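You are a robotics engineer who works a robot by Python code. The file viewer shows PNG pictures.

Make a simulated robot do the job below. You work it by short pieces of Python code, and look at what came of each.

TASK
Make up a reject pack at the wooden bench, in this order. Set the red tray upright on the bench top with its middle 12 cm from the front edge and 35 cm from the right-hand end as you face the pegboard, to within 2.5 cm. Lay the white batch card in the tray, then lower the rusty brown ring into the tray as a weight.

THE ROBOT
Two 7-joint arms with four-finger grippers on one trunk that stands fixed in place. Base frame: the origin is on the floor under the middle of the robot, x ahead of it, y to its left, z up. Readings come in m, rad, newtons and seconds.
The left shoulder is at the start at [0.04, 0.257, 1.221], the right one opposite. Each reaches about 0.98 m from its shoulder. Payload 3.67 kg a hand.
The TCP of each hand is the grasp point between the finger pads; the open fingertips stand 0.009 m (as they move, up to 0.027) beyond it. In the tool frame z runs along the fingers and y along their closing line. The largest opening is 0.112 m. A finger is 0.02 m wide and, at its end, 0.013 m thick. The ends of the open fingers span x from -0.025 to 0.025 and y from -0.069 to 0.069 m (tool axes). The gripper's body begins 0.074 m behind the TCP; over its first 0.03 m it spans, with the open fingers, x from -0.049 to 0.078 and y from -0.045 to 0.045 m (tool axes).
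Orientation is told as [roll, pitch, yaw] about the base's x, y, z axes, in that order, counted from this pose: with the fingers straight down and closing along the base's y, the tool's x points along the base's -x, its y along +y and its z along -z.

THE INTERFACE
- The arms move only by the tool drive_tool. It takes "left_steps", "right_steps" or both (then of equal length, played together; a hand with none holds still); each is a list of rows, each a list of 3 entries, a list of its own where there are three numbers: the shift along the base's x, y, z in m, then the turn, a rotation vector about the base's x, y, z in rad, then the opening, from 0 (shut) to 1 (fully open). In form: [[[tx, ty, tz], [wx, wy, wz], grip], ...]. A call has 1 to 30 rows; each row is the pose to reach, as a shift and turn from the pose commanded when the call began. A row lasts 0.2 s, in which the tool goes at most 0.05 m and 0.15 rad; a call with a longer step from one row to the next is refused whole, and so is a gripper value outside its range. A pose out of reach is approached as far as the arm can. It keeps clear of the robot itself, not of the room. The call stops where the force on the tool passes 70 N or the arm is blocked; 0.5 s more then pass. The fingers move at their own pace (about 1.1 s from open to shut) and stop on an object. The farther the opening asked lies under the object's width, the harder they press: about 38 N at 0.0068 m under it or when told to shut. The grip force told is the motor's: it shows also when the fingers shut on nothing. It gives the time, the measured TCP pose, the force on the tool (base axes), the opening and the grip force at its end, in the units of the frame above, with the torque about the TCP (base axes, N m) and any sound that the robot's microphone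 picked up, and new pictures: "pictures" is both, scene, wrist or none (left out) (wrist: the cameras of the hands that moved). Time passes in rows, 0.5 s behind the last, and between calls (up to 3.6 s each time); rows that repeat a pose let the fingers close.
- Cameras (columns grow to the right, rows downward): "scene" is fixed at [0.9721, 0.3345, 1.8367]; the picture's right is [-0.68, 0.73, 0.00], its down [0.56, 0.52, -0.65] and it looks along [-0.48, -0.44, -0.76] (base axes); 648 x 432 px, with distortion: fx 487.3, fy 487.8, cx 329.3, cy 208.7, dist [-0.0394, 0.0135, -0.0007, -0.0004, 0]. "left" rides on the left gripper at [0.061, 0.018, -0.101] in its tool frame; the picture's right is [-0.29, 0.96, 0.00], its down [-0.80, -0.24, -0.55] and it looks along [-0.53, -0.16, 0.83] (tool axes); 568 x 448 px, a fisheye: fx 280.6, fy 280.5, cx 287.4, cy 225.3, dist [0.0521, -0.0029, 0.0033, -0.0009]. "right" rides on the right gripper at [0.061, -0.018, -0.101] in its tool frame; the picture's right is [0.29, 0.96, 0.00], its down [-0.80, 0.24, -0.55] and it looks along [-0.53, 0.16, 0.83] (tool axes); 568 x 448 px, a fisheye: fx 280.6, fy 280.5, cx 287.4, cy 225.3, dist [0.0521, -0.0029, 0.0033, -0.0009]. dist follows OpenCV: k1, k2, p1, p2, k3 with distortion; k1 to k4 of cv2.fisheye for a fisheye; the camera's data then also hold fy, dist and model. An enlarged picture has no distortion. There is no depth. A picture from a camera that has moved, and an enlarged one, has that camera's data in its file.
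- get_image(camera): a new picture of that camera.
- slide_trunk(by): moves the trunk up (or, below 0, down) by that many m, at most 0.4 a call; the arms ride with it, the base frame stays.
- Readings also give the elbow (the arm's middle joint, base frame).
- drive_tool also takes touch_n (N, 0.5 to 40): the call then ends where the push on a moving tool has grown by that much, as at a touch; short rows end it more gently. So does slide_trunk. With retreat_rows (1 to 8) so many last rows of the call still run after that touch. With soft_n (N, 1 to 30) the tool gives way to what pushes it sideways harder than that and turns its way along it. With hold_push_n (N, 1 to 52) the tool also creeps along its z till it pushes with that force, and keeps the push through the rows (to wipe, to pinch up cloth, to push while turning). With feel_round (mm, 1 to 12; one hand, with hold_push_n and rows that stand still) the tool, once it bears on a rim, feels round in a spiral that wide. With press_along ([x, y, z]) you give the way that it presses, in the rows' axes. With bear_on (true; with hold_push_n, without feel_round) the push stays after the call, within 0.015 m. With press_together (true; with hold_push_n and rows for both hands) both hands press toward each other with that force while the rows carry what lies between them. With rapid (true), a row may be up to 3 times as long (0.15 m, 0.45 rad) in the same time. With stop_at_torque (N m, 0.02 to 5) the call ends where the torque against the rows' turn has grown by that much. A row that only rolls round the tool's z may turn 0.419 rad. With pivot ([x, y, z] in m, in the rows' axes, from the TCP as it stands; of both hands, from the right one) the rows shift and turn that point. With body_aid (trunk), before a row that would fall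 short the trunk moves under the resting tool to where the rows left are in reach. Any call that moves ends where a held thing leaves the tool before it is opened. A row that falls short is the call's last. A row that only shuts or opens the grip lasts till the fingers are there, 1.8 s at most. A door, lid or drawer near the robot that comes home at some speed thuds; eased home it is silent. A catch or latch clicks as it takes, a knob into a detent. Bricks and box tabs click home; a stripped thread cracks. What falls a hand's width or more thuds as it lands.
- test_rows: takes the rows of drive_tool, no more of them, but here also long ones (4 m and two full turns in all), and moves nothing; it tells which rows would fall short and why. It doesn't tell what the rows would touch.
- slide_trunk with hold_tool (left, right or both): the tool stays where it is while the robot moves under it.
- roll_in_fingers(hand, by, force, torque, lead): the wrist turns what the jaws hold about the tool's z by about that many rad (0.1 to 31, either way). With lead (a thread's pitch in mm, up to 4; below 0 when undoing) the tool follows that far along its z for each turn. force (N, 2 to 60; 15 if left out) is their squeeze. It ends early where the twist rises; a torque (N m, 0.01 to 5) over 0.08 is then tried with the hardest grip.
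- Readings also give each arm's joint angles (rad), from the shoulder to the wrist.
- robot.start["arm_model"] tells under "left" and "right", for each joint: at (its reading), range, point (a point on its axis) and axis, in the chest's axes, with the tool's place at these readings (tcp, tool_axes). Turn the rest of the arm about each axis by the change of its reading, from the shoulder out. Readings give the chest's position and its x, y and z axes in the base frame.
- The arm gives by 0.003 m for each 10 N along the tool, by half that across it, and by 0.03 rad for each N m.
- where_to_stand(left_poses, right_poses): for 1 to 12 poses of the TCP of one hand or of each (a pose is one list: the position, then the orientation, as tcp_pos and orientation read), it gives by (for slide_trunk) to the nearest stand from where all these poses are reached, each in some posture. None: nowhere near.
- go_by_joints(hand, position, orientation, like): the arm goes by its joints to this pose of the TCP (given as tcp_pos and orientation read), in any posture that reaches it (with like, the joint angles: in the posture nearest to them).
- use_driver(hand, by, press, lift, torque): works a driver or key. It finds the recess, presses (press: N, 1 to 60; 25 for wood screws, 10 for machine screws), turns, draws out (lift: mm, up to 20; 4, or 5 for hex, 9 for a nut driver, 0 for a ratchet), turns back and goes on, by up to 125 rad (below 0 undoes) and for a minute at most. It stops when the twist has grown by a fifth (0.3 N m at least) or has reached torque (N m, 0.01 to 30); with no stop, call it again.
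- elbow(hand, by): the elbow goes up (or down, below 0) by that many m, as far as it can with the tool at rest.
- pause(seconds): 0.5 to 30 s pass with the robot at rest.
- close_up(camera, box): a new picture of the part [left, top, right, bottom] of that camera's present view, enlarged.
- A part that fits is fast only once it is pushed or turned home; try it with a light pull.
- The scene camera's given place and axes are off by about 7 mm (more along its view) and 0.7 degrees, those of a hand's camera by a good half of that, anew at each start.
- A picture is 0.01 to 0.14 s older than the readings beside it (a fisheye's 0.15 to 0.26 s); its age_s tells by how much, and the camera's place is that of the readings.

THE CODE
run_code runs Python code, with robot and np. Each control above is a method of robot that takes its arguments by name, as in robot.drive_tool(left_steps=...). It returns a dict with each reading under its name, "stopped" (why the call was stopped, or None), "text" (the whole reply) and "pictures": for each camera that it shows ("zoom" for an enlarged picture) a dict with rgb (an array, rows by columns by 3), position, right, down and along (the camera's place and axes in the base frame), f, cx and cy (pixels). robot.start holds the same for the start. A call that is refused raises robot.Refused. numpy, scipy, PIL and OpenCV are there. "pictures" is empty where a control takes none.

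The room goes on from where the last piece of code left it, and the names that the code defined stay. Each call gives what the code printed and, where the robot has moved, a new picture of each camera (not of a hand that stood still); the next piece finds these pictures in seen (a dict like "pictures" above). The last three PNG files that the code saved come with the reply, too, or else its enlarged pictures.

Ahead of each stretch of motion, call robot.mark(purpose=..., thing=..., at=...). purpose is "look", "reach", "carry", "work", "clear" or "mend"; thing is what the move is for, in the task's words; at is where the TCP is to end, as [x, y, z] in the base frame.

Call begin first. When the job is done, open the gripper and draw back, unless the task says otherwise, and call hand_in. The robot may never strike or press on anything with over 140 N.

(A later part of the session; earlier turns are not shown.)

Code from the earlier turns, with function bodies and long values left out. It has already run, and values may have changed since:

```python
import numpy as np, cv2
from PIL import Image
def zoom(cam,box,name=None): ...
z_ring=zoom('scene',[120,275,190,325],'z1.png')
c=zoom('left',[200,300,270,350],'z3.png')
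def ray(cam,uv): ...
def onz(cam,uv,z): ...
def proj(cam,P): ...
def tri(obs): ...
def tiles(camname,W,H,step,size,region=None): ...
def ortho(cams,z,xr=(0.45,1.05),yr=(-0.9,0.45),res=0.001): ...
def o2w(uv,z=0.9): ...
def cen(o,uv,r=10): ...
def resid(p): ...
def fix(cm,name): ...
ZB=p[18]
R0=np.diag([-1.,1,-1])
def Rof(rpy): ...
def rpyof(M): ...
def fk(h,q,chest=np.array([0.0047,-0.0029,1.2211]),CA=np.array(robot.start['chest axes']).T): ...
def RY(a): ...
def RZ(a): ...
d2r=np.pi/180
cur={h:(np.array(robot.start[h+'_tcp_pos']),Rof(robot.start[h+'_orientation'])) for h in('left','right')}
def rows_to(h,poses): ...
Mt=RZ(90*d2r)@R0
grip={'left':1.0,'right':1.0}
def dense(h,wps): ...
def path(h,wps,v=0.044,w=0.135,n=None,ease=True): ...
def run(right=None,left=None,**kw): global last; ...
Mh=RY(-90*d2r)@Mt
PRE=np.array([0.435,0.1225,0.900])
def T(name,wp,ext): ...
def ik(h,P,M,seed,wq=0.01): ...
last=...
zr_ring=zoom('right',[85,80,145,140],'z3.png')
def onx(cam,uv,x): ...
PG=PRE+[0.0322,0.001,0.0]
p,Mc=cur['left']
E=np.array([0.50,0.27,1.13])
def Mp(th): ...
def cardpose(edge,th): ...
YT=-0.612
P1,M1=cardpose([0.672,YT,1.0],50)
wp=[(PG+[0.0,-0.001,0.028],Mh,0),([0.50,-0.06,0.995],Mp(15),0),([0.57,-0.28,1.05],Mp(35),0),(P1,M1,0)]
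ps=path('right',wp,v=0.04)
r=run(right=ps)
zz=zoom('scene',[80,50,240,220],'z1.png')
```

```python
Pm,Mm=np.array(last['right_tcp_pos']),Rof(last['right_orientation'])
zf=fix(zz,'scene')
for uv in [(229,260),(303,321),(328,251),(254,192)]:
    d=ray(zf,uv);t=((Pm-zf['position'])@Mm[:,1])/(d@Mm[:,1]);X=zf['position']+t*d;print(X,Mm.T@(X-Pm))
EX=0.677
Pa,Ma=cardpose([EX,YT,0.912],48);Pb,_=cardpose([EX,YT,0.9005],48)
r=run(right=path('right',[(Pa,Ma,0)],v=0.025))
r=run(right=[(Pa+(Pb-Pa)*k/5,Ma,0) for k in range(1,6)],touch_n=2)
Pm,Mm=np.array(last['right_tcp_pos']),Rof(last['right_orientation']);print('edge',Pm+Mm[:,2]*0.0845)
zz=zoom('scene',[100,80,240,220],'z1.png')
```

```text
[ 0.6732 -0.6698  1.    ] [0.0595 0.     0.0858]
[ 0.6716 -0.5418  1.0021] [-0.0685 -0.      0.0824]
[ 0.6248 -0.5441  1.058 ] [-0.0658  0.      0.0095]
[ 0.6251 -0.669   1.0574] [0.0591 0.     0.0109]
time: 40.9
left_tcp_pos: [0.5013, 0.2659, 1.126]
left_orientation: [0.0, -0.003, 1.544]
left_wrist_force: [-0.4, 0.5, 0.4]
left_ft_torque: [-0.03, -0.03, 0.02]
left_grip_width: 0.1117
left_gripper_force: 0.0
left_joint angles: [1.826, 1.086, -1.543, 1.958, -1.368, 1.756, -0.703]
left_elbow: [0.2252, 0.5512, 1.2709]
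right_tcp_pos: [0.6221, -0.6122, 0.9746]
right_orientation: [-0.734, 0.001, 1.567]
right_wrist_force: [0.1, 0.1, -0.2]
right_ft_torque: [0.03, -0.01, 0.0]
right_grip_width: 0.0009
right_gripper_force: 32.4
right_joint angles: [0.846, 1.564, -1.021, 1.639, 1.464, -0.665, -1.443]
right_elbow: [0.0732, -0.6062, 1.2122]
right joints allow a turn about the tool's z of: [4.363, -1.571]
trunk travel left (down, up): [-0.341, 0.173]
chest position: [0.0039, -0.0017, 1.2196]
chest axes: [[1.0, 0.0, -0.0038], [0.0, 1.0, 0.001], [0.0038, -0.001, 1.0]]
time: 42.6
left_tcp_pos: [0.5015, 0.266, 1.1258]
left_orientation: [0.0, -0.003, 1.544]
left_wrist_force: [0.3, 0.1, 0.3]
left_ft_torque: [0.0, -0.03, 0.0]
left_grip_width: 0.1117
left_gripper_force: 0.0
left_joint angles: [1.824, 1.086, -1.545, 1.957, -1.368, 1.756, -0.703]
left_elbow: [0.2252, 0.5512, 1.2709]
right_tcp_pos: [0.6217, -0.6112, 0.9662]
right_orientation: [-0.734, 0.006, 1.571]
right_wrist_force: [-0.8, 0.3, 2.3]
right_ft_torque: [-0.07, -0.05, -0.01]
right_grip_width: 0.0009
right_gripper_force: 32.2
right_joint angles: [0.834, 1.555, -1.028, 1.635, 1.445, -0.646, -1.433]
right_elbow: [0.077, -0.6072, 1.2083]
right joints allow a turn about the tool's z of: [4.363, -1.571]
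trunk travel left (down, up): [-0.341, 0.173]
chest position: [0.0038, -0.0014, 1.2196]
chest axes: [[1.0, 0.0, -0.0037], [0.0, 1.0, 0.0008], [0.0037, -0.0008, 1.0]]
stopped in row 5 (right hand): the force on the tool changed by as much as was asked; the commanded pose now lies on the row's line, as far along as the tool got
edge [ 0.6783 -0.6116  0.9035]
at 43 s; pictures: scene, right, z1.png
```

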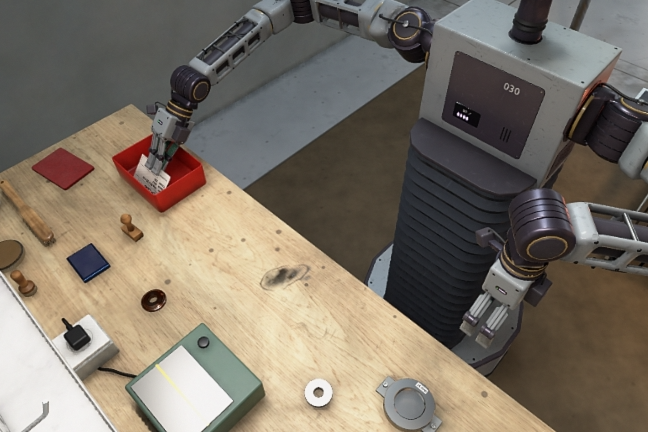

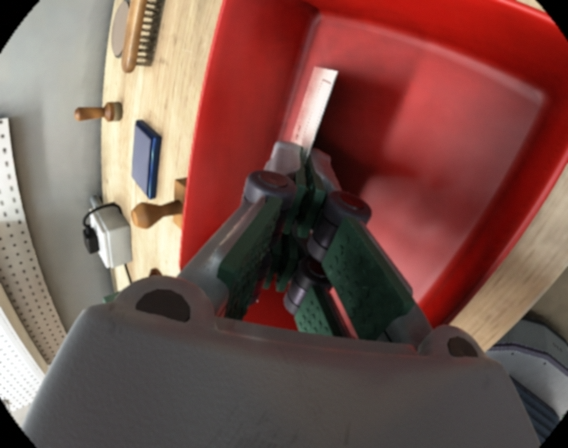

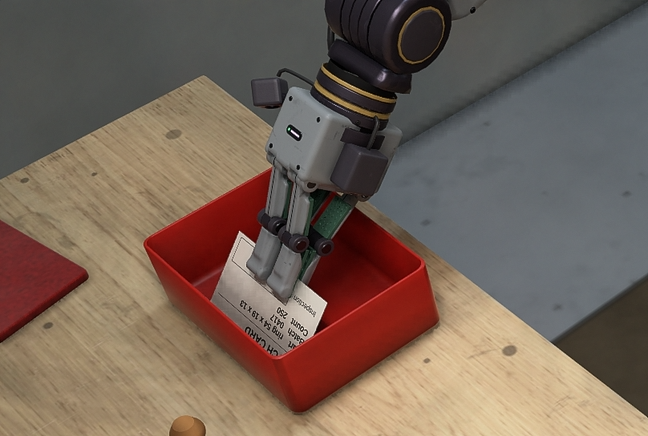

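```python
Ed=Pm+Mm[:,2]*0.0845;W=0.024
def laypose(phi,th,s,back=0):
    N=Ed+0.0755*np.array([-np.cos(phi*d2r),0,np.sin(phi*d2r)]);M=Mp(th)
    nu=np.array([np.sin(th*d2r),0,np.cos(th*d2r)])
    tip=N+s*M[:,2]-[back,0,0]
    return tip-0.027*M[:,2]+W/2*nu,M,nu
def segd(p,a,b):
    t=np.clip((p-a)@(b-a)/((b-a)@(b-a)),0,1);return np.linalg.norm(p-a-t*(b-a))
ps=[];ok=True
for k in [(37,51,.016,0),(33,55,.015,0),(28.5,60,.013,0),(24,64,.011,0),(19.5,68,.009,0),(15.5,71,.007,0),(12.5,74,.005,0),(12,77,.005,.005),(12,80,.005,.010)]:
    P,M,nu=laypose(*k)
    pl=[P+M[:,2]*a_-nu*b_ for a_,b_ in [(0.027,W/2),(0.027,W/2+.013),(-.012,W/2+.022),(-.03,W/2+.022),(-.074,.045),(-.16,.045)]]
    rim=np.array([0.5495,P[1],0.970]);cl=min(segd(rim,pl[i],pl[i+1]) for i in range(5))
    print(k,P,'rim clear %.4f floor clear %.4f'%(cl,min(q[2] for q in pl)-0.903));ps.append((P,M,W/0.112));ok&=cl>0.007
assert ok
r=run(right=[(cur['right'][0],cur['right'][1],W/0.112)]+ps)
zz=zoom('scene',[100,80,240,220],'z1.png')
```

```text
(37, 51, 0.016, 0) [ 0.6204 -0.6116  0.965 ] rim clear 0.0129 floor clear 0.0253
(33, 55, 0.015, 0) [ 0.6179 -0.6116  0.9613] rim clear 0.0126 floor clear 0.0218
(28.5, 60, 0.013, 0) [ 0.6153 -0.6116  0.9576] rim clear 0.0130 floor clear 0.0187
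(24, 64, 0.011, 0) [ 0.6131 -0.6116  0.9538] rim clear 0.0126 floor clear 0.0156
(19.5, 68, 0.009, 0) [ 0.6115 -0.6116  0.9498] rim clear 0.0126 floor clear 0.0124
(15.5, 71, 0.007, 0) [ 0.6104 -0.6116  0.9465] rim clear 0.0125 floor clear 0.0098
(12.5, 74, 0.005, 0) [ 0.6101 -0.6116  0.9443] rim clear 0.0138 floor clear 0.0084
(12, 77, 0.005, 0.005) [ 0.6062 -0.6116  0.9433] rim clear 0.0127 floor clear 0.0084
(12, 80, 0.005, 0.01) [ 0.6024 -0.6116  0.9429] rim clear 0.0116 floor clear 0.0090
time: 45.3
left_tcp_pos: [0.5016, 0.2659, 1.1258]
left_orientation: [0.0, -0.003, 1.544]
left_wrist_force: [-0.3, -0.1, -0.3]
left_ft_torque: [0.01, 0.03, -0.01]
left_grip_width: 0.1117
left_gripper_force: 0.2
left_joint angles: [1.826, 1.086, -1.543, 1.96, -1.368, 1.756, -0.703]
left_elbow: [0.2252, 0.5512, 1.2709]
right_tcp_pos: [0.603, -0.6113, 0.9436]
right_orientation: [-0.174, -0.004, 1.567]
right_wrist_force: [-0.2, 0.7, 0.3]
right_ft_torque: [-0.01, -0.01, 0.03]
right_grip_width: 0.0242
right_gripper_force: 0.0
right_joint angles: [1.011, 1.269, -0.983, 1.332, 1.405, -1.401, -1.553]
right_elbow: [0.161, -0.5836, 1.1641]
right joints allow a turn about the tool's z of: [4.538, -1.396]
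trunk travel left (down, up): [-0.341, 0.173]
chest position: [0.0056, -0.0003, 1.2184]
chest axes: [[1.0, 0.0, -0.0044], [0.0, 1.0, 0.001], [0.0044, -0.001, 1.0]]
at 45 s; pictures: scene, right, z1.png
```

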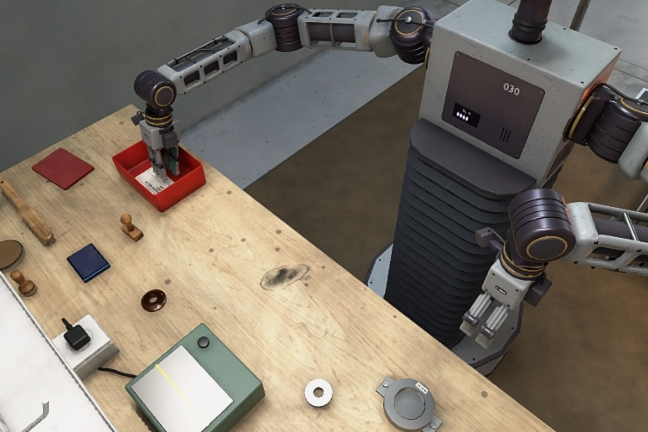

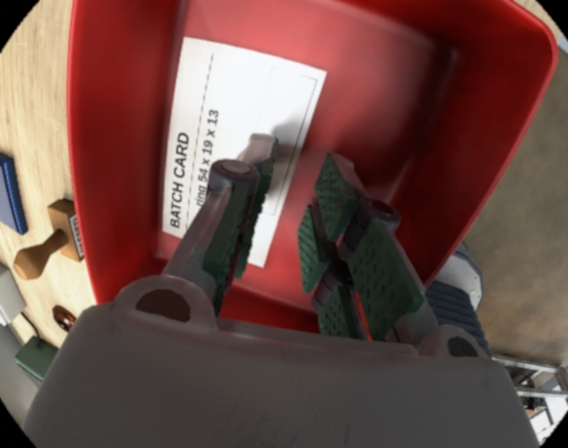

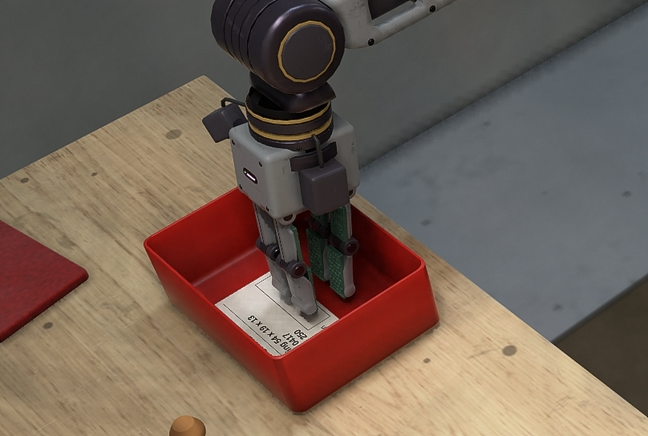

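```python
rf=fix(seen['right'],'right')
cc_=np.array([onz(rf,uv,0.903) for uv in [(184,37),(327,72),(263,267),(163,231)]]);print(cc_,cc_.mean(0))
print(tri([(fix(z_ring,'scene'),(304,202)),(fix(c,'left'),(272,325)),(fix(zr_ring,'right'),(260,314))]))
def overlay(cm,ctr,circles,name):
    im=cm['rgb'].copy();a=np.linspace(0,2*np.pi,60)
    for rad,z,col in circles:
        u=proj(cm,np.stack([ctr[0]+rad*np.cos(a),ctr[1]+rad*np.sin(a),np.full(60,z)],1))
        for q in u: cv2.circle(im,tuple(map(int,q.round())),1,col,-1)
    Image.fromarray(im).save(name)
cir=[(0.027,ZB,(0,255,0)),(0.027,ZB+0.006,(0,128,255)),(0.0095,ZB+0.013,(255,255,0))]
overlay(fix(z_ring,'scene'),(0.848,-0.3147),cir,'z1.png');overlay(fix(c,'left'),(0.848,-0.3147),cir,'z2.png');overlay(fix(zr_ring,'right'),(0.848,-0.3147),cir,'z3.png')
```

```text
[[ 0.6826 -0.6677  0.903 ]
 [ 0.6072 -0.6681  0.903 ]
 [ 0.6068 -0.5429  0.903 ]
 [ 0.6816 -0.5426  0.903 ]] [ 0.6446 -0.6053  0.903 ]
(array([ 0.8476, -0.3141,  0.9118]), array([0.0004, 0.0004, 0.0005]))
at 45 s; pictures: z1.png, z2.png, z3.png
```

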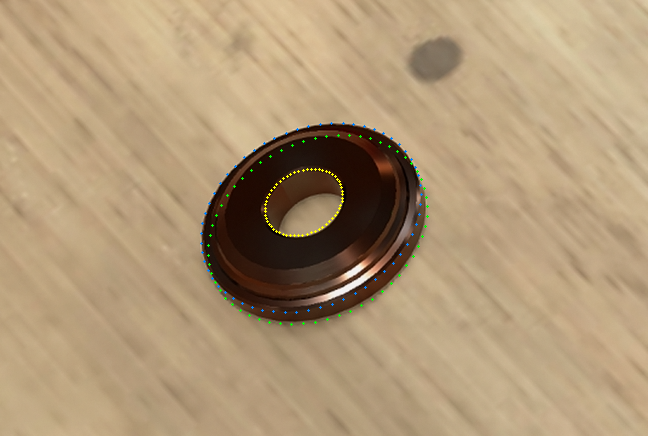

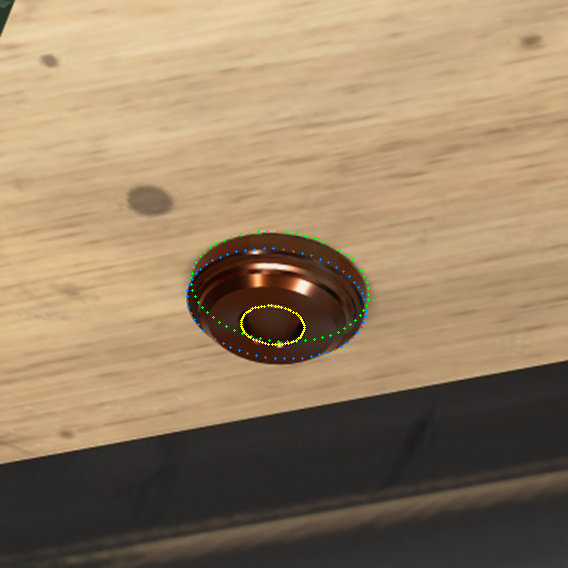

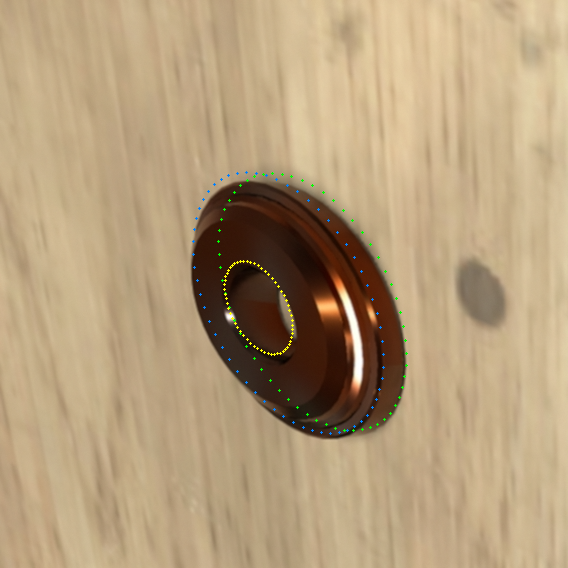

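```python
cur['right']=(np.array(last['right_tcp_pos']),Rof(last['right_orientation']))
p,Mc=cur['right']
Mr=RY(-20*d2r)@R0
RC=np.array([0.8475,-0.314,0.899])
GR=RC+[-0.006,0,0.0005]-Mr[:,2]*0.0247-Mr[:,0]*0.025;print(GR)
g=grip['right']
wp=[(p+[0.004,0.004,0.075],Mc,g),([0.68,-0.47,1.05],RY(-15*d2r)@RZ(45*d2r)@R0,0.5),(GR+[-0.025,-0.005,0.06],Mr,0.63),(GR+[0,0,0.014],Mr,0.63)]
ps=T('ring',wp,[(GR+[0,0,-0.006],Mr,0.63),(GR+[0.004,0,0],Mr,0.63),(GR+[-0.01,0,0.04],Mr,0.4)])
for P,M,g_ in ps: print(P,round(g_,2))
```

```text
[ 0.8565 -0.314   0.9313]
ring 16 every row is in reach
[ 0.6034 -0.6109  0.9681] 0.21
[ 0.6059 -0.6085  1.0119] 0.21
[ 0.6116 -0.5997  1.0274] 0.26
[ 0.6206 -0.5813  1.0357] 0.3
[ 0.6328 -0.5559  1.0421] 0.35
[ 0.6476 -0.526   1.0466] 0.4
[ 0.6636 -0.4964  1.0492] 0.45
[ 0.6803 -0.4695  1.05  ] 0.5
[ 0.7004 -0.4418  1.048 ] 0.52
[ 0.7261 -0.4097  1.0422] 0.55
[ 0.7542 -0.3781  1.0331] 0.57
[ 0.783  -0.35    1.0209] 0.59
[ 0.8106 -0.3288  1.0059] 0.61
[ 0.8366 -0.3176  0.9857] 0.63
[ 0.8505 -0.3145  0.9586] 0.63
[ 0.8565 -0.314   0.9453] 0.63
at 45 s; pictures: scene
```

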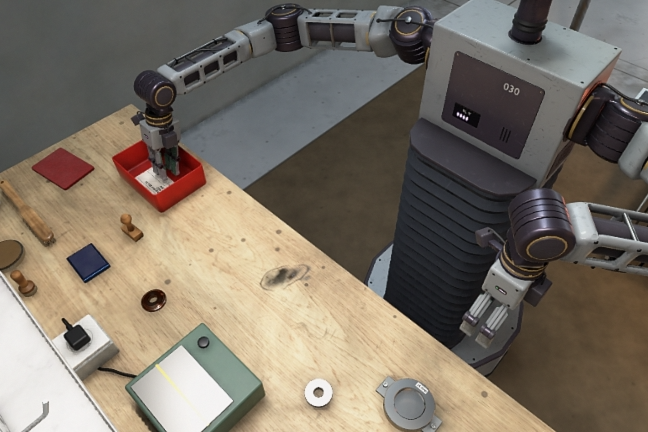

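```python
robot.mark(purpose='reach',thing='rusty brown ring',at=list(GR))
r=run(right=ps)
za=zoom('right',[190,90,400,300])
overlay(fix(za,'right'),RC,[(0.027,0.899,(0,255,0)),(0.027,0.905,(0,128,255)),(0.0095,0.912,(255,255,0))],'z1.png')
zb=zoom('scene',[100,230,220,340],'z2.png')
```

```text
time: 49.7
left_tcp_pos: [0.5016, 0.2674, 1.1262]
left_orientation: [0.0, -0.001, 1.544]
left_wrist_force: [0.2, -0.3, 0.6]
left_ft_torque: [0.02, 0.01, 0.04]
left_grip_width: 0.1117
left_gripper_force: 0.0
left_joint angles: [1.826, 1.089, -1.543, 1.963, -1.367, 1.758, -0.702]
left_elbow: [0.2229, 0.5515, 1.2673]
right_tcp_pos: [0.8546, -0.3121, 0.9419]
right_orientation: [-0.001, -0.348, 0.004]
right_wrist_force: [-0.6, 0.2, 0.9]
right_ft_torque: [-0.02, -0.01, 0.0]
right_grip_width: 0.07
right_gripper_force: 0.0
right_joint angles: [1.312, 0.342, -0.991, 0.59, 0.972, -1.278, 0.164]
right_elbow: [0.3743, -0.3484, 1.1497]
right joints allow a turn about the tool's z of: [2.967, -3.142]
trunk travel left (down, up): [-0.341, 0.173]
chest position: [0.0067, -0.0004, 1.2189]
chest axes: [[1.0, 0.0, -0.0053], [0.0, 1.0, -0.0003], [0.0053, 0.0003, 1.0]]
at 50 s; pictures: scene, right, z1.png, z2.png
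```

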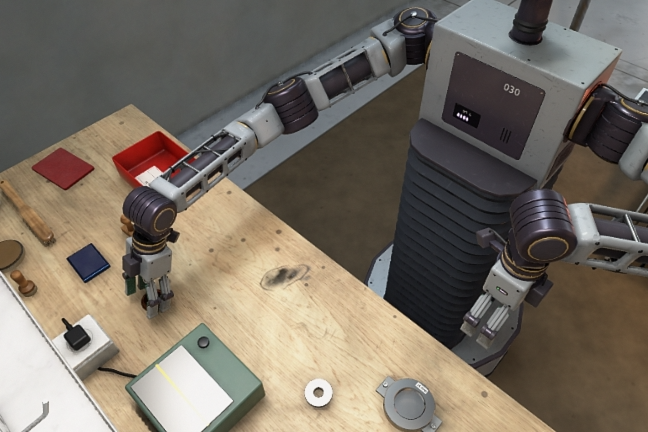

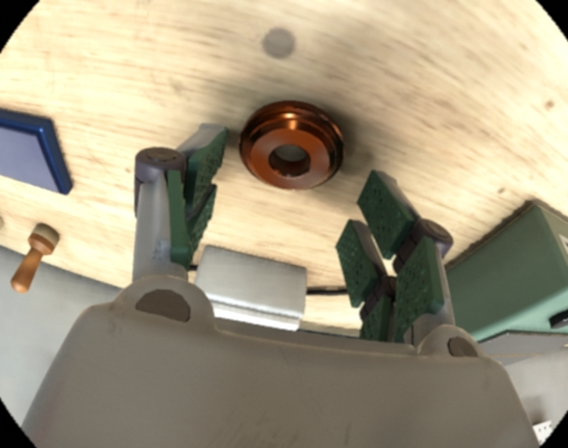

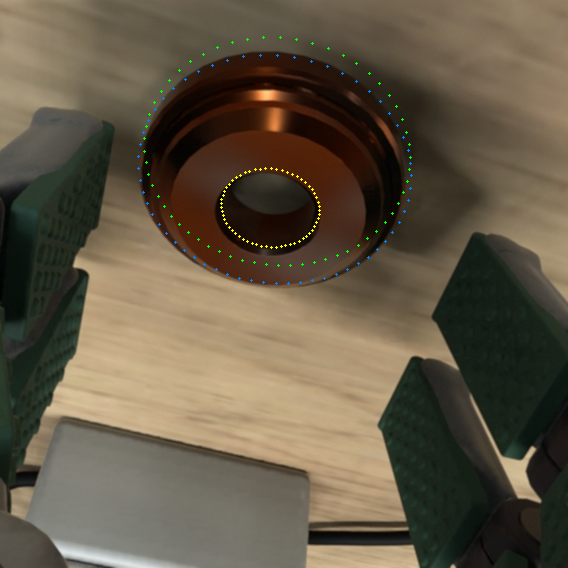

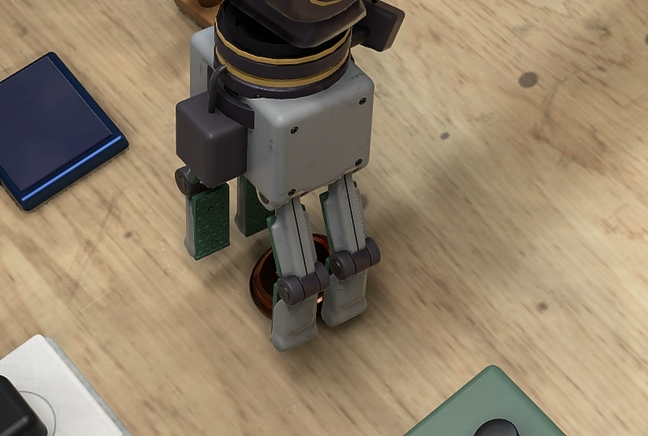

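```python
Pm,Mm=np.array(last['right_tcp_pos']),Rof(last['right_orientation'])
A=fix(za,'right')
def onplane(cm,uv,P,n):
    d=ray(cm,uv);return cm['position']+d*((P-cm['position'])@n)/(d@n)
for uv,s in [((113,123),-1),((477,233),1),((432,316),1),((415,357),1),((378,425),1)]:
    X=onplane(A,uv,Pm+s*0.035*Mm[:,1],Mm[:,1]);print(X,Mm.T@(X-Pm))
for z_ in (0.910,0.911,0.912): print(onz(A,(268,212),z_))
for z_ in (0.897,0.898,0.899): print(onz(A,(285,53),z_),onz(A,(142,165),z_+0.005),onz(A,(405,178),z_+0.004))
```

```text
[ 0.8471 -0.3472  0.9007] [ 0.0213 -0.035   0.0361]
[ 0.8353 -0.2772  0.9169] [0.0266 0.035  0.0169]
[ 0.8536 -0.2771  0.922 ] [0.0076 0.035  0.0183]
[ 0.8616 -0.2771  0.9266] [-0.0015  0.035   0.0168]
[ 0.8805 -0.277   0.932 ] [-0.0211  0.035   0.0181]
[ 0.8498 -0.3138  0.91  ]
[ 0.849 -0.314  0.911]
[ 0.8482 -0.3141  0.912 ]
[ 0.8248 -0.3193  0.897 ] [ 0.8538 -0.3402  0.902 ] [ 0.8393 -0.2891  0.901 ]
[ 0.8243 -0.3193  0.898 ] [ 0.853  -0.3401  0.903 ] [ 0.8386 -0.2894  0.902 ]
[ 0.8238 -0.3194  0.899 ] [ 0.8522 -0.34    0.904 ] [ 0.8379 -0.2898  0.903 ]
at 50 s; pictures: none, as the robot has not moved
```

```python
cur['right']=(Pm.copy(),Mm)
g=grip['right']
ps=[(Pm+[0.002,-0.0028,-0.003],Mm,g)]+[(Pm+[0.0025,-0.0035,-d],Mm,g) for d in (0.007,0.010,0.012,0.0135,0.015,0.0165,0.018,0.0195)]
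r=run(right=ps,touch_n=3)
za=zoom('right',[190,90,400,300],'z1.png')
zb=zoom('scene',[115,265,195,335],'z2.png')
```

```text
time: 51.6
left_tcp_pos: [0.5018, 0.2674, 1.126]
left_orientation: [0.0, -0.001, 1.544]
left_wrist_force: [0.7, -0.8, 0.0]
left_ft_torque: [0.02, -0.01, 0.0]
left_grip_width: 0.1117
left_gripper_force: 0.1
left_joint angles: [1.826, 1.089, -1.543, 1.963, -1.367, 1.758, -0.702]
left_elbow: [0.2229, 0.5515, 1.2673]
right_tcp_pos: [0.8576, -0.318, 0.9305]
right_orientation: [0.001, -0.348, 0.004]
right_wrist_force: [-1.2, 0.2, 0.3]
right_ft_torque: [0.07, 0.05, 0.0]
right_grip_width: 0.07
right_gripper_force: 0.1
right_joint angles: [1.316, 0.318, -0.984, 0.518, 0.972, -1.246, 0.124]
right_elbow: [0.3758, -0.3398, 1.1517]
right joints allow a turn about the tool's z of: [2.967, -3.142]
trunk travel left (down, up): [-0.341, 0.173]
chest position: [0.0068, -0.0003, 1.2189]
chest axes: [[1.0, 0.0, -0.0054], [0.0, 1.0, -0.0004], [0.0054, 0.0004, 1.0]]
stopped in row 7 (right hand): the force on the tool changed by as much as was asked; the commanded pose now lies on the row's line, as far along as the tool got
at 52 s; pictures: scene, right, z1.png, z2.png
```

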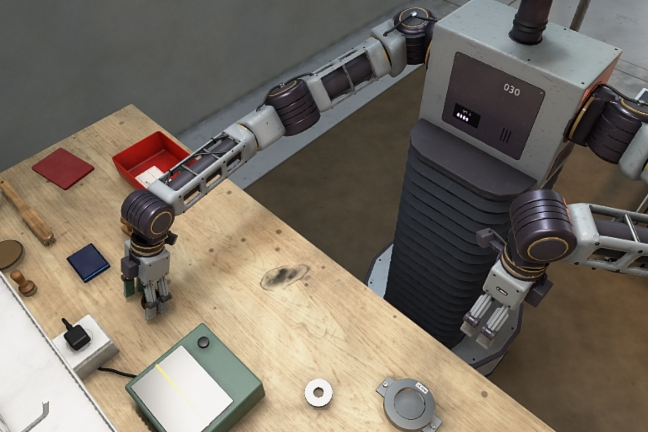

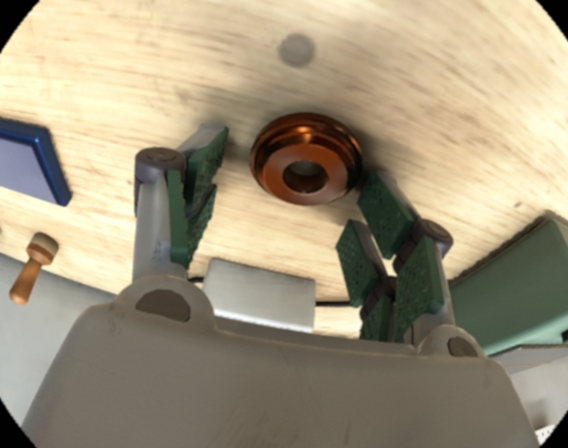

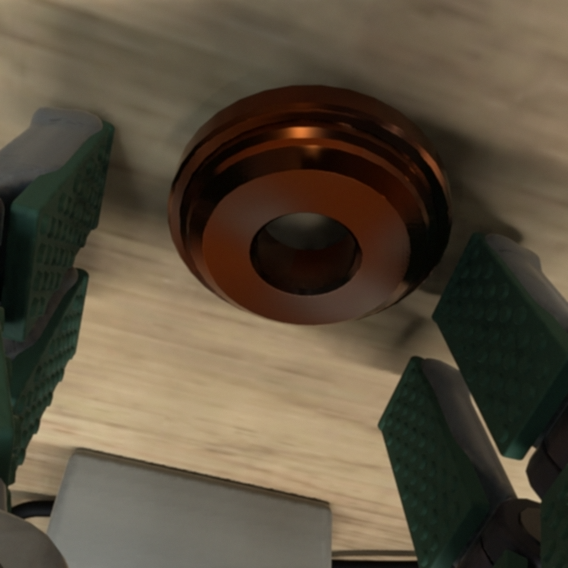

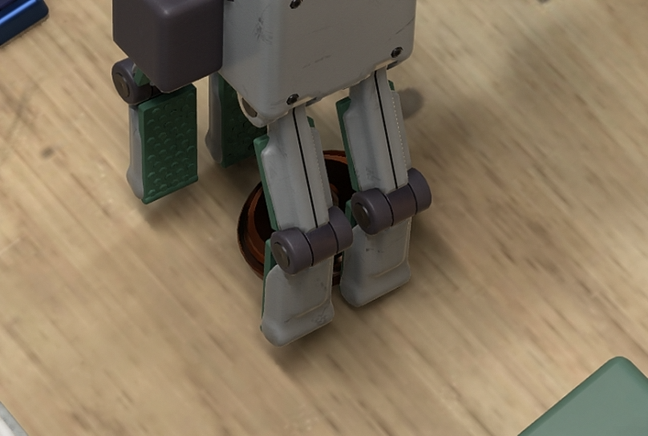

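```python
A=fix(za,'right')
print(onz(A,(113,123),0.9),onz(A,(477,233),0.9),onz(A,(305,254),0.912))
p,Mc=cur['right']
r=run(right=[(p+[0,0.002,0.0008],Mc,0.5),(p+[0,0.002,0.0008],Mc,0.0)])
za=zoom('right',[190,90,400,300],'z1.png')
zb=zoom('scene',[115,265,195,335],'z2.png')
```

```text
[ 0.8453 -0.3538  0.9   ] [ 0.8453 -0.2814  0.9   ] [ 0.8521 -0.3144  0.912 ]
time: 53.0
left_tcp_pos: [0.5016, 0.2677, 1.1261]
left_orientation: [0.0, -0.001, 1.544]
left_wrist_force: [-0.8, 0.4, 0.2]
left_ft_torque: [0.02, -0.03, -0.04]
left_grip_width: 0.1117
left_gripper_force: 0.1
left_joint angles: [1.826, 1.087, -1.543, 1.963, -1.368, 1.758, -0.702]
left_elbow: [0.2229, 0.5515, 1.2673]
right_tcp_pos: [0.8576, -0.3154, 0.933]
right_orientation: [-0.001, -0.344, 0.003]
right_wrist_force: [0.7, 0.0, 3.9]
right_ft_torque: [0.01, 0.03, -0.05]
right_grip_width: 0.054
right_gripper_force: 37.4
right_joint angles: [1.33, 0.298, -0.984, 0.485, 0.97, -1.244, 0.117]
right_elbow: [0.3766, -0.3337, 1.1547]
right joints allow a turn about the tool's z of: [2.967, -3.142]
trunk travel left (down, up): [-0.341, 0.173]
chest position: [0.0063, -0.0, 1.2189]
chest axes: [[1.0, 0.0, -0.005], [0.0, 1.0, -0.0006], [0.005, 0.0006, 1.0]]
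at 53 s; pictures: scene, right, z1.png, z2.png
```

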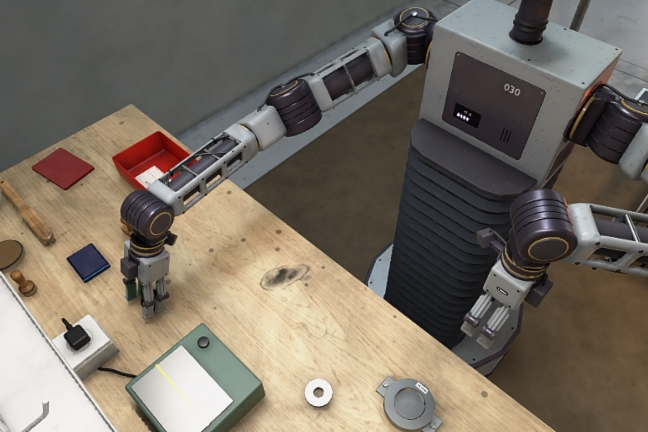

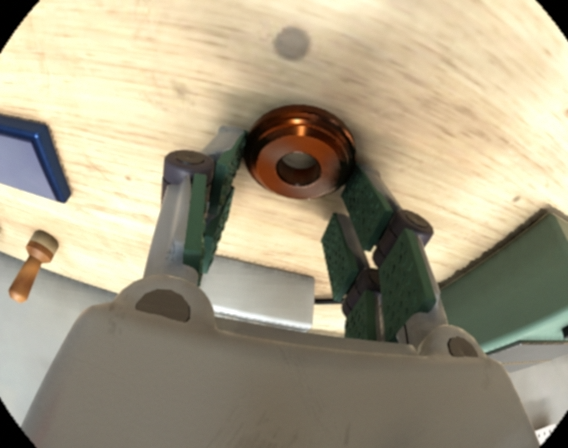

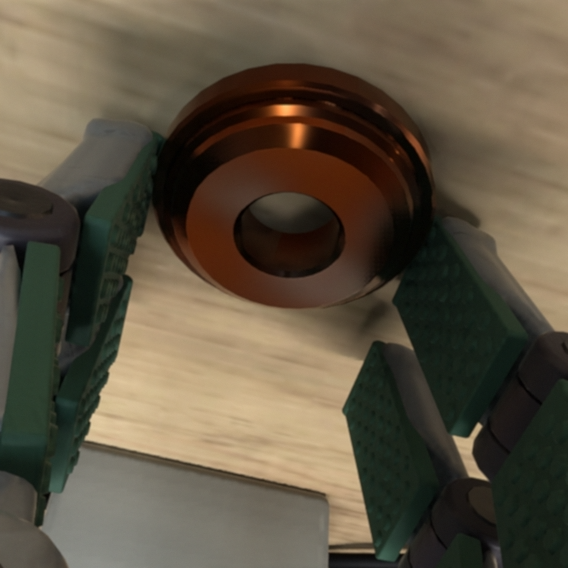

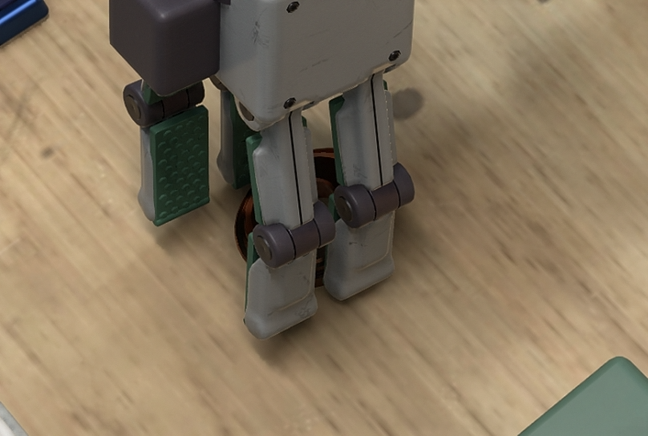

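```python
Pg=np.array(last['right_tcp_pos']);cur['right']=(Pg.copy(),Mc)
off=Pg-np.array([0.850,-0.3154,0.899])
PL=np.array([0.642,-0.606,0.9033])+off;print(PL)
robot.mark(purpose='carry',thing='rusty brown ring',at=list(PL))
r=run(right=[(Pg+[-0.001,0,0.004],Mc,0),(Pg+[-0.005,0,0.012],Mc,0),(Pg+[-0.012,0,0.02],Mc,0)])
za2=zoom('right',[190,90,400,300],'z1.png')
zb=zoom('scene',[115,255,195,325],'z2.png')
```

```text
[ 0.6496 -0.606   0.9373]
time: 54.1
left_tcp_pos: [0.5017, 0.2673, 1.1263]
left_orientation: [-0.002, -0.001, 1.544]
left_wrist_force: [0.0, -0.3, 0.1]
left_ft_torque: [-0.02, 0.0, 0.05]
left_grip_width: 0.1117
left_gripper_force: 0.1
left_joint angles: [1.826, 1.089, -1.541, 1.963, -1.367, 1.758, -0.702]
left_elbow: [0.2229, 0.5515, 1.2673]
right_tcp_pos: [0.8471, -0.3159, 0.9502]
right_orientation: [-0.001, -0.342, 0.003]
right_wrist_force: [0.3, -0.9, -2.1]
right_ft_torque: [0.02, -0.03, 0.01]
right_grip_width: 0.054
right_gripper_force: 37.8
right_joint angles: [1.297, 0.384, -0.977, 0.668, 0.965, -1.314, 0.188]
right_elbow: [0.3684, -0.3639, 1.1463]
right joints allow a turn about the tool's z of: [2.967, -3.142]
trunk travel left (down, up): [-0.341, 0.173]
chest position: [0.0067, -0.0005, 1.2189]
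chest axes: [[1.0, 0.0001, -0.0053], [-0.0001, 1.0, -0.0002], [0.0053, 0.0002, 1.0]]
at 54 s; pictures: scene, right, z1.png, z2.png
```

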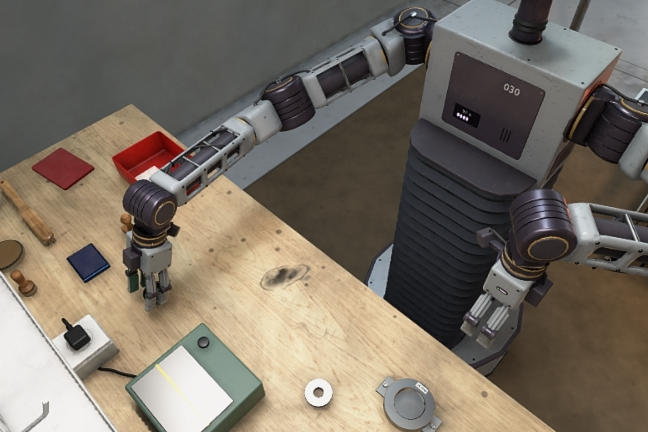

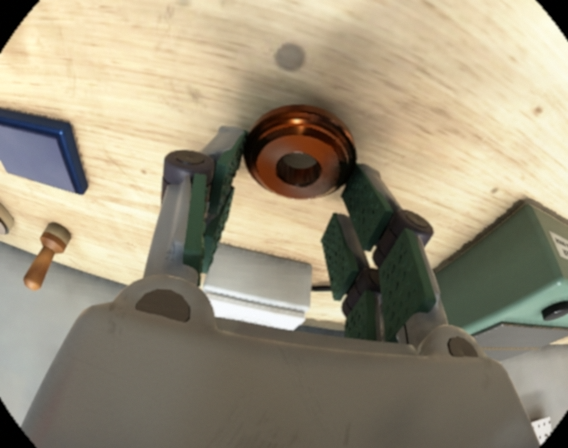

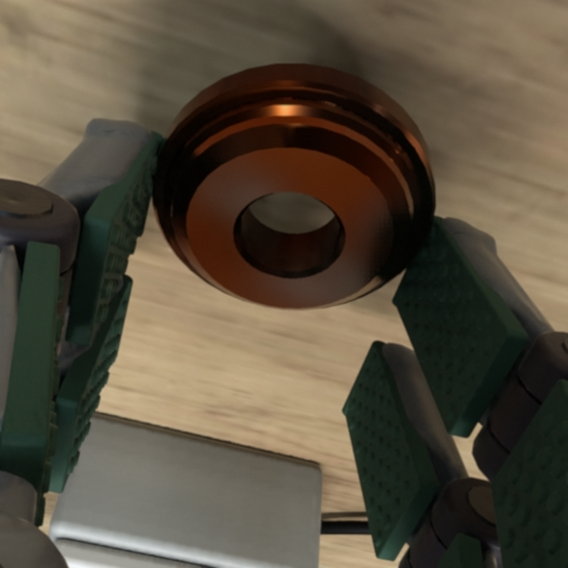

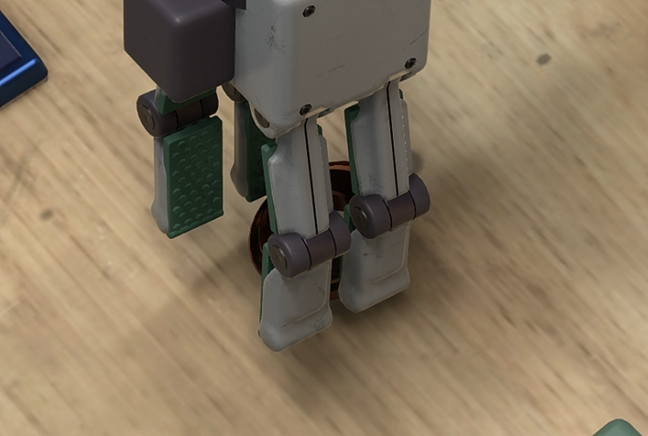

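```python
PL=np.array([0.6475,-0.606,0.9373])
cur['right']=(np.array(last['right_tcp_pos']),Mc)
wp=[([0.74,-0.37,1.012],Mc,0),([0.662,-0.49,1.04],Mc,0),([0.643,-0.595,1.03],Mc,0),([0.644,-0.606,0.99],Mc,0),(PL+[0,0,0.011],Mc,0)]
ps=path('right',wp,v=0.03)
tt=robot.test_rows(right_steps=rows_to('right',ps+[(PL-[0,0,0.004],Mc,0)]))['text'];print(len(ps),tt)
assert 'every row' in tt
robot.mark(purpose='carry',thing='rusty brown ring',at=list(PL))
r=run(right=ps)
za2=zoom('right',[190,90,400,300],'z1.png')
zb=zoom('scene',[100,80,240,220],'z2.png')
```

```text
18 every row is in reach
time: 58.8
left_tcp_pos: [0.5011, 0.2674, 1.1251]
left_orientation: [0.0, -0.003, 1.544]
left_wrist_force: [0.1, 0.2, 0.4]
left_ft_torque: [0.0, 0.0, -0.01]
left_grip_width: 0.1117
left_gripper_force: 0.0
left_joint angles: [1.824, 1.087, -1.543, 1.96, -1.368, 1.756, -0.703]
left_elbow: [0.2236, 0.5532, 1.2683]
right_tcp_pos: [0.6448, -0.6073, 0.9479]
right_orientation: [0.001, -0.344, 0.003]
right_wrist_force: [-0.4, -0.5, -1.5]
right_ft_torque: [-0.01, -0.02, -0.01]
right_grip_width: 0.054
right_gripper_force: 37.3
right_joint angles: [0.864, 1.206, -0.768, 1.318, 1.309, -1.286, 0.005]
right_elbow: [0.1684, -0.5766, 1.1458]
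right joints allow a turn about the tool's z of: [2.967, -2.967]
trunk travel left (down, up): [-0.341, 0.173]
chest position: [0.0054, -0.0015, 1.2214]
chest axes: [[1.0, 0.0, -0.0045], [0.0, 1.0, 0.0011], [0.0045, -0.0011, 1.0]]
at 59 s; pictures: scene, right, z1.png, z2.png
```

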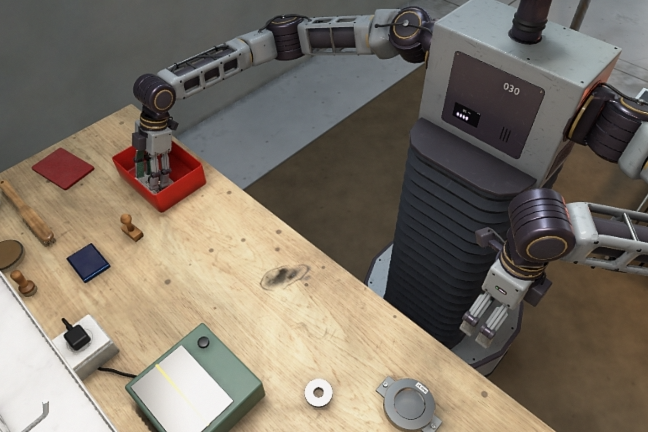

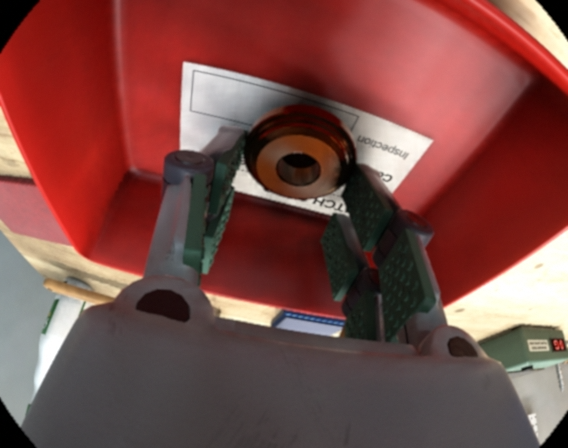

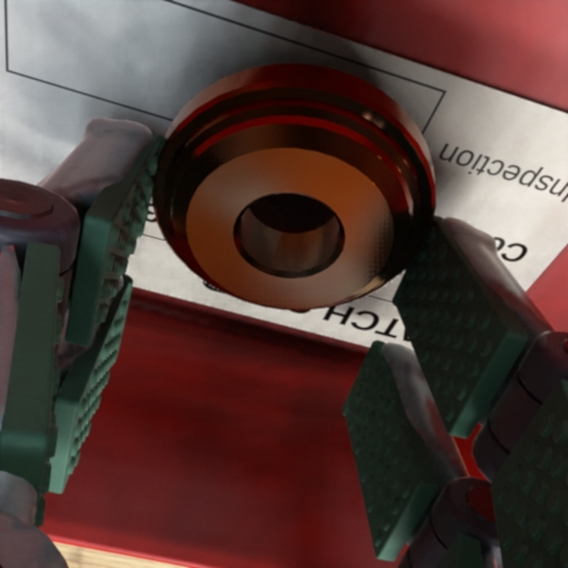

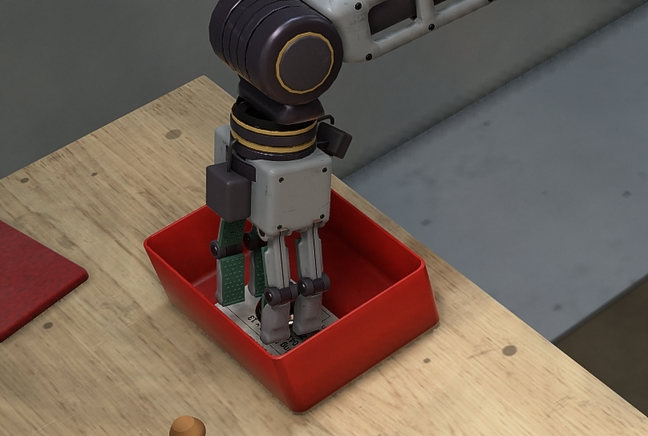

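```python
p=np.array(last['right_tcp_pos']);cur['right']=(p.copy(),Mc)
r=run(right=[(p+[0.002,0,-d],Mc,0) for d in (0.003,0.006,0.008,0.0095,0.011,0.0125,0.014,0.0155)],touch_n=3)
za2=zoom('right',[150,40,460,300],'z1.png')
```

```text
time: 61.0
left_tcp_pos: [0.5011, 0.2672, 1.125]
left_orientation: [0.0, -0.003, 1.544]
left_wrist_force: [0.1, 0.0, -0.3]
left_ft_torque: [-0.02, -0.01, 0.05]
left_grip_width: 0.1117
left_gripper_force: 0.0
left_joint angles: [1.824, 1.087, -1.543, 1.96, -1.368, 1.756, -0.703]
left_elbow: [0.2236, 0.5532, 1.2683]
right_tcp_pos: [0.6476, -0.6067, 0.9384]
right_orientation: [0.001, -0.344, 0.003]
right_wrist_force: [-0.6, 0.1, -1.5]
right_ft_torque: [-0.02, -0.01, 0.0]
right_grip_width: 0.054
right_gripper_force: 37.9
right_joint angles: [0.853, 1.196, -0.771, 1.306, 1.304, -1.271, 0.002]
right_elbow: [0.1667, -0.5754, 1.1406]
right joints allow a turn about the tool's z of: [2.967, -2.967]
trunk travel left (down, up): [-0.342, 0.172]
chest position: [0.0054, -0.0015, 1.2214]
chest axes: [[1.0, 0.0, -0.0045], [0.0, 1.0, 0.0011], [0.0045, -0.0011, 1.0]]
stopped in row 8 (right hand): the force on the tool changed by as much as was asked; the commanded pose now lies on the row's line, as far along as the tool got
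at 61 s; pictures: scene, right, z1.png
```

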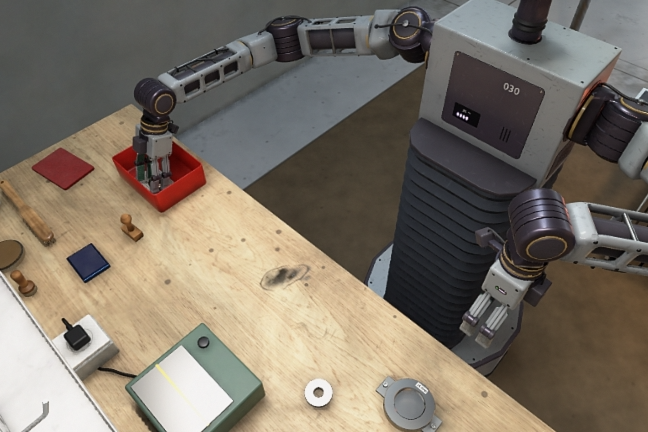

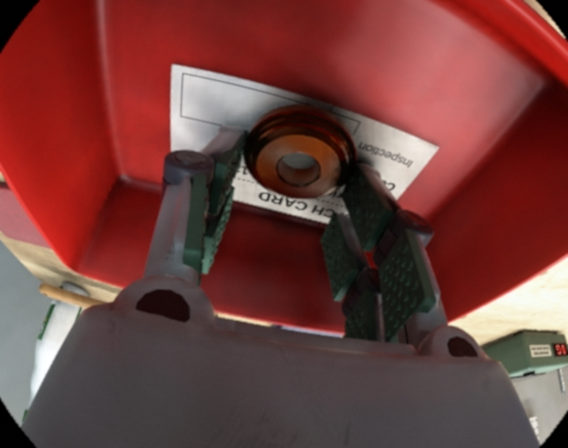

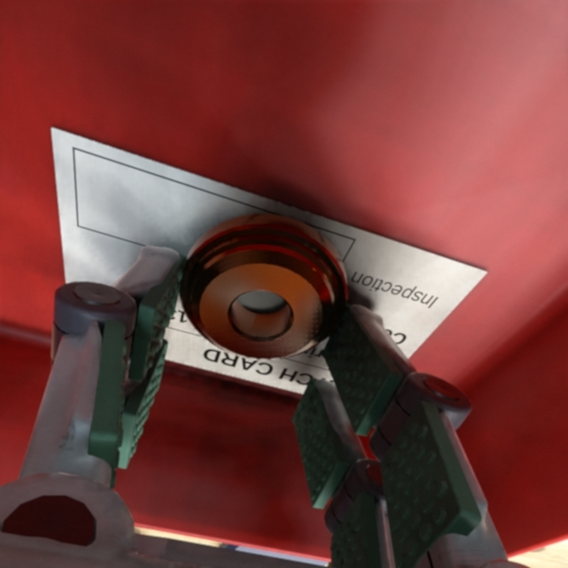

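```python
p,Mc=cur['right'];p=p+[0,0,-0.001]
E=np.array([0.50,-0.62,1.14])
robot.mark(purpose='clear',thing='rusty brown ring',at=list(E))
r=run(right=[(p,Mc,0),(p,Mc,0.68)])
ps=path('right',[(p+[-0.008,0,0.08],Mc,0.68),(E,Mc,1.0)])
tt=robot.test_rows(right_steps=rows_to('right',ps))['text'];print(tt)
assert 'every row' in tt and r['right_grip_width']>0.07
r=run(right=ps)
zt3=zoom('scene',[100,110,230,230],'z1.png')
o=ortho([fix(zt3,'scene')],0.968,xr=(0.50,0.74),yr=(-0.75,-0.48),res=0.0004);Image.fromarray(o).save('z2.png')
zr3=zoom('right',[140,60,420,280],'z3.png')
```

```text
time: 61.6
left_tcp_pos: [0.501, 0.2675, 1.1252]
left_orientation: [0.0, -0.003, 1.544]
left_wrist_force: [-0.4, -0.7, 0.0]
left_ft_torque: [0.02, -0.01, 0.0]
left_grip_width: 0.1117
left_gripper_force: 0.0
left_joint angles: [1.824, 1.087, -1.543, 1.96, -1.368, 1.756, -0.703]
left_elbow: [0.2236, 0.5532, 1.2683]
right_tcp_pos: [0.648, -0.6064, 0.9368]
right_orientation: [0.001, -0.342, 0.003]
right_wrist_force: [0.3, -0.7, 0.1]
right_ft_torque: [-0.04, 0.0, -0.03]
right_grip_width: 0.0761
right_gripper_force: 0.1
right_joint angles: [0.855, 1.192, -0.771, 1.3, 1.302, -1.271, -0.002]
right_elbow: [0.1694, -0.576, 1.1361]
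right joints allow a turn about the tool's z of: [2.967, -2.967]
trunk travel left (down, up): [-0.342, 0.172]
chest position: [0.0052, -0.0013, 1.2214]
chest axes: [[1.0, 0.0, -0.0043], [0.0, 1.0, 0.0009], [0.0043, -0.0009, 1.0]]
every row is in reach
time: 63.7
left_tcp_pos: [0.5012, 0.2673, 1.125]
left_orientation: [0.0, -0.003, 1.544]
left_wrist_force: [0.0, 0.2, -0.3]
left_ft_torque: [0.0, -0.01, -0.03]
left_grip_width: 0.1117
left_gripper_force: 0.1
left_joint angles: [1.822, 1.084, -1.545, 1.957, -1.37, 1.756, -0.705]
left_elbow: [0.2279, 0.5518, 1.2691]
right_tcp_pos: [0.5014, -0.6194, 1.1385]
right_orientation: [-0.004, -0.348, 0.0]
right_wrist_force: [-0.3, 0.3, -0.1]
right_ft_torque: [0.0, 0.0, 0.0]
right_grip_width: 0.1105
right_gripper_force: 0.1
right_joint angles: [0.88, 1.724, -0.658, 1.717, 1.681, -1.429, 0.054]
right_elbow: [0.029, -0.6087, 1.2599]
right joints allow a turn about the tool's z of: [2.967, -2.967]
trunk travel left (down, up): [-0.342, 0.172]
chest position: [0.0031, -0.0011, 1.2195]
chest axes: [[1.0, 0.0002, -0.0035], [-0.0002, 1.0, 0.0011], [0.0035, -0.0011, 1.0]]
at 64 s; pictures: scene, right, z1.png, z2.png, z3.png
```

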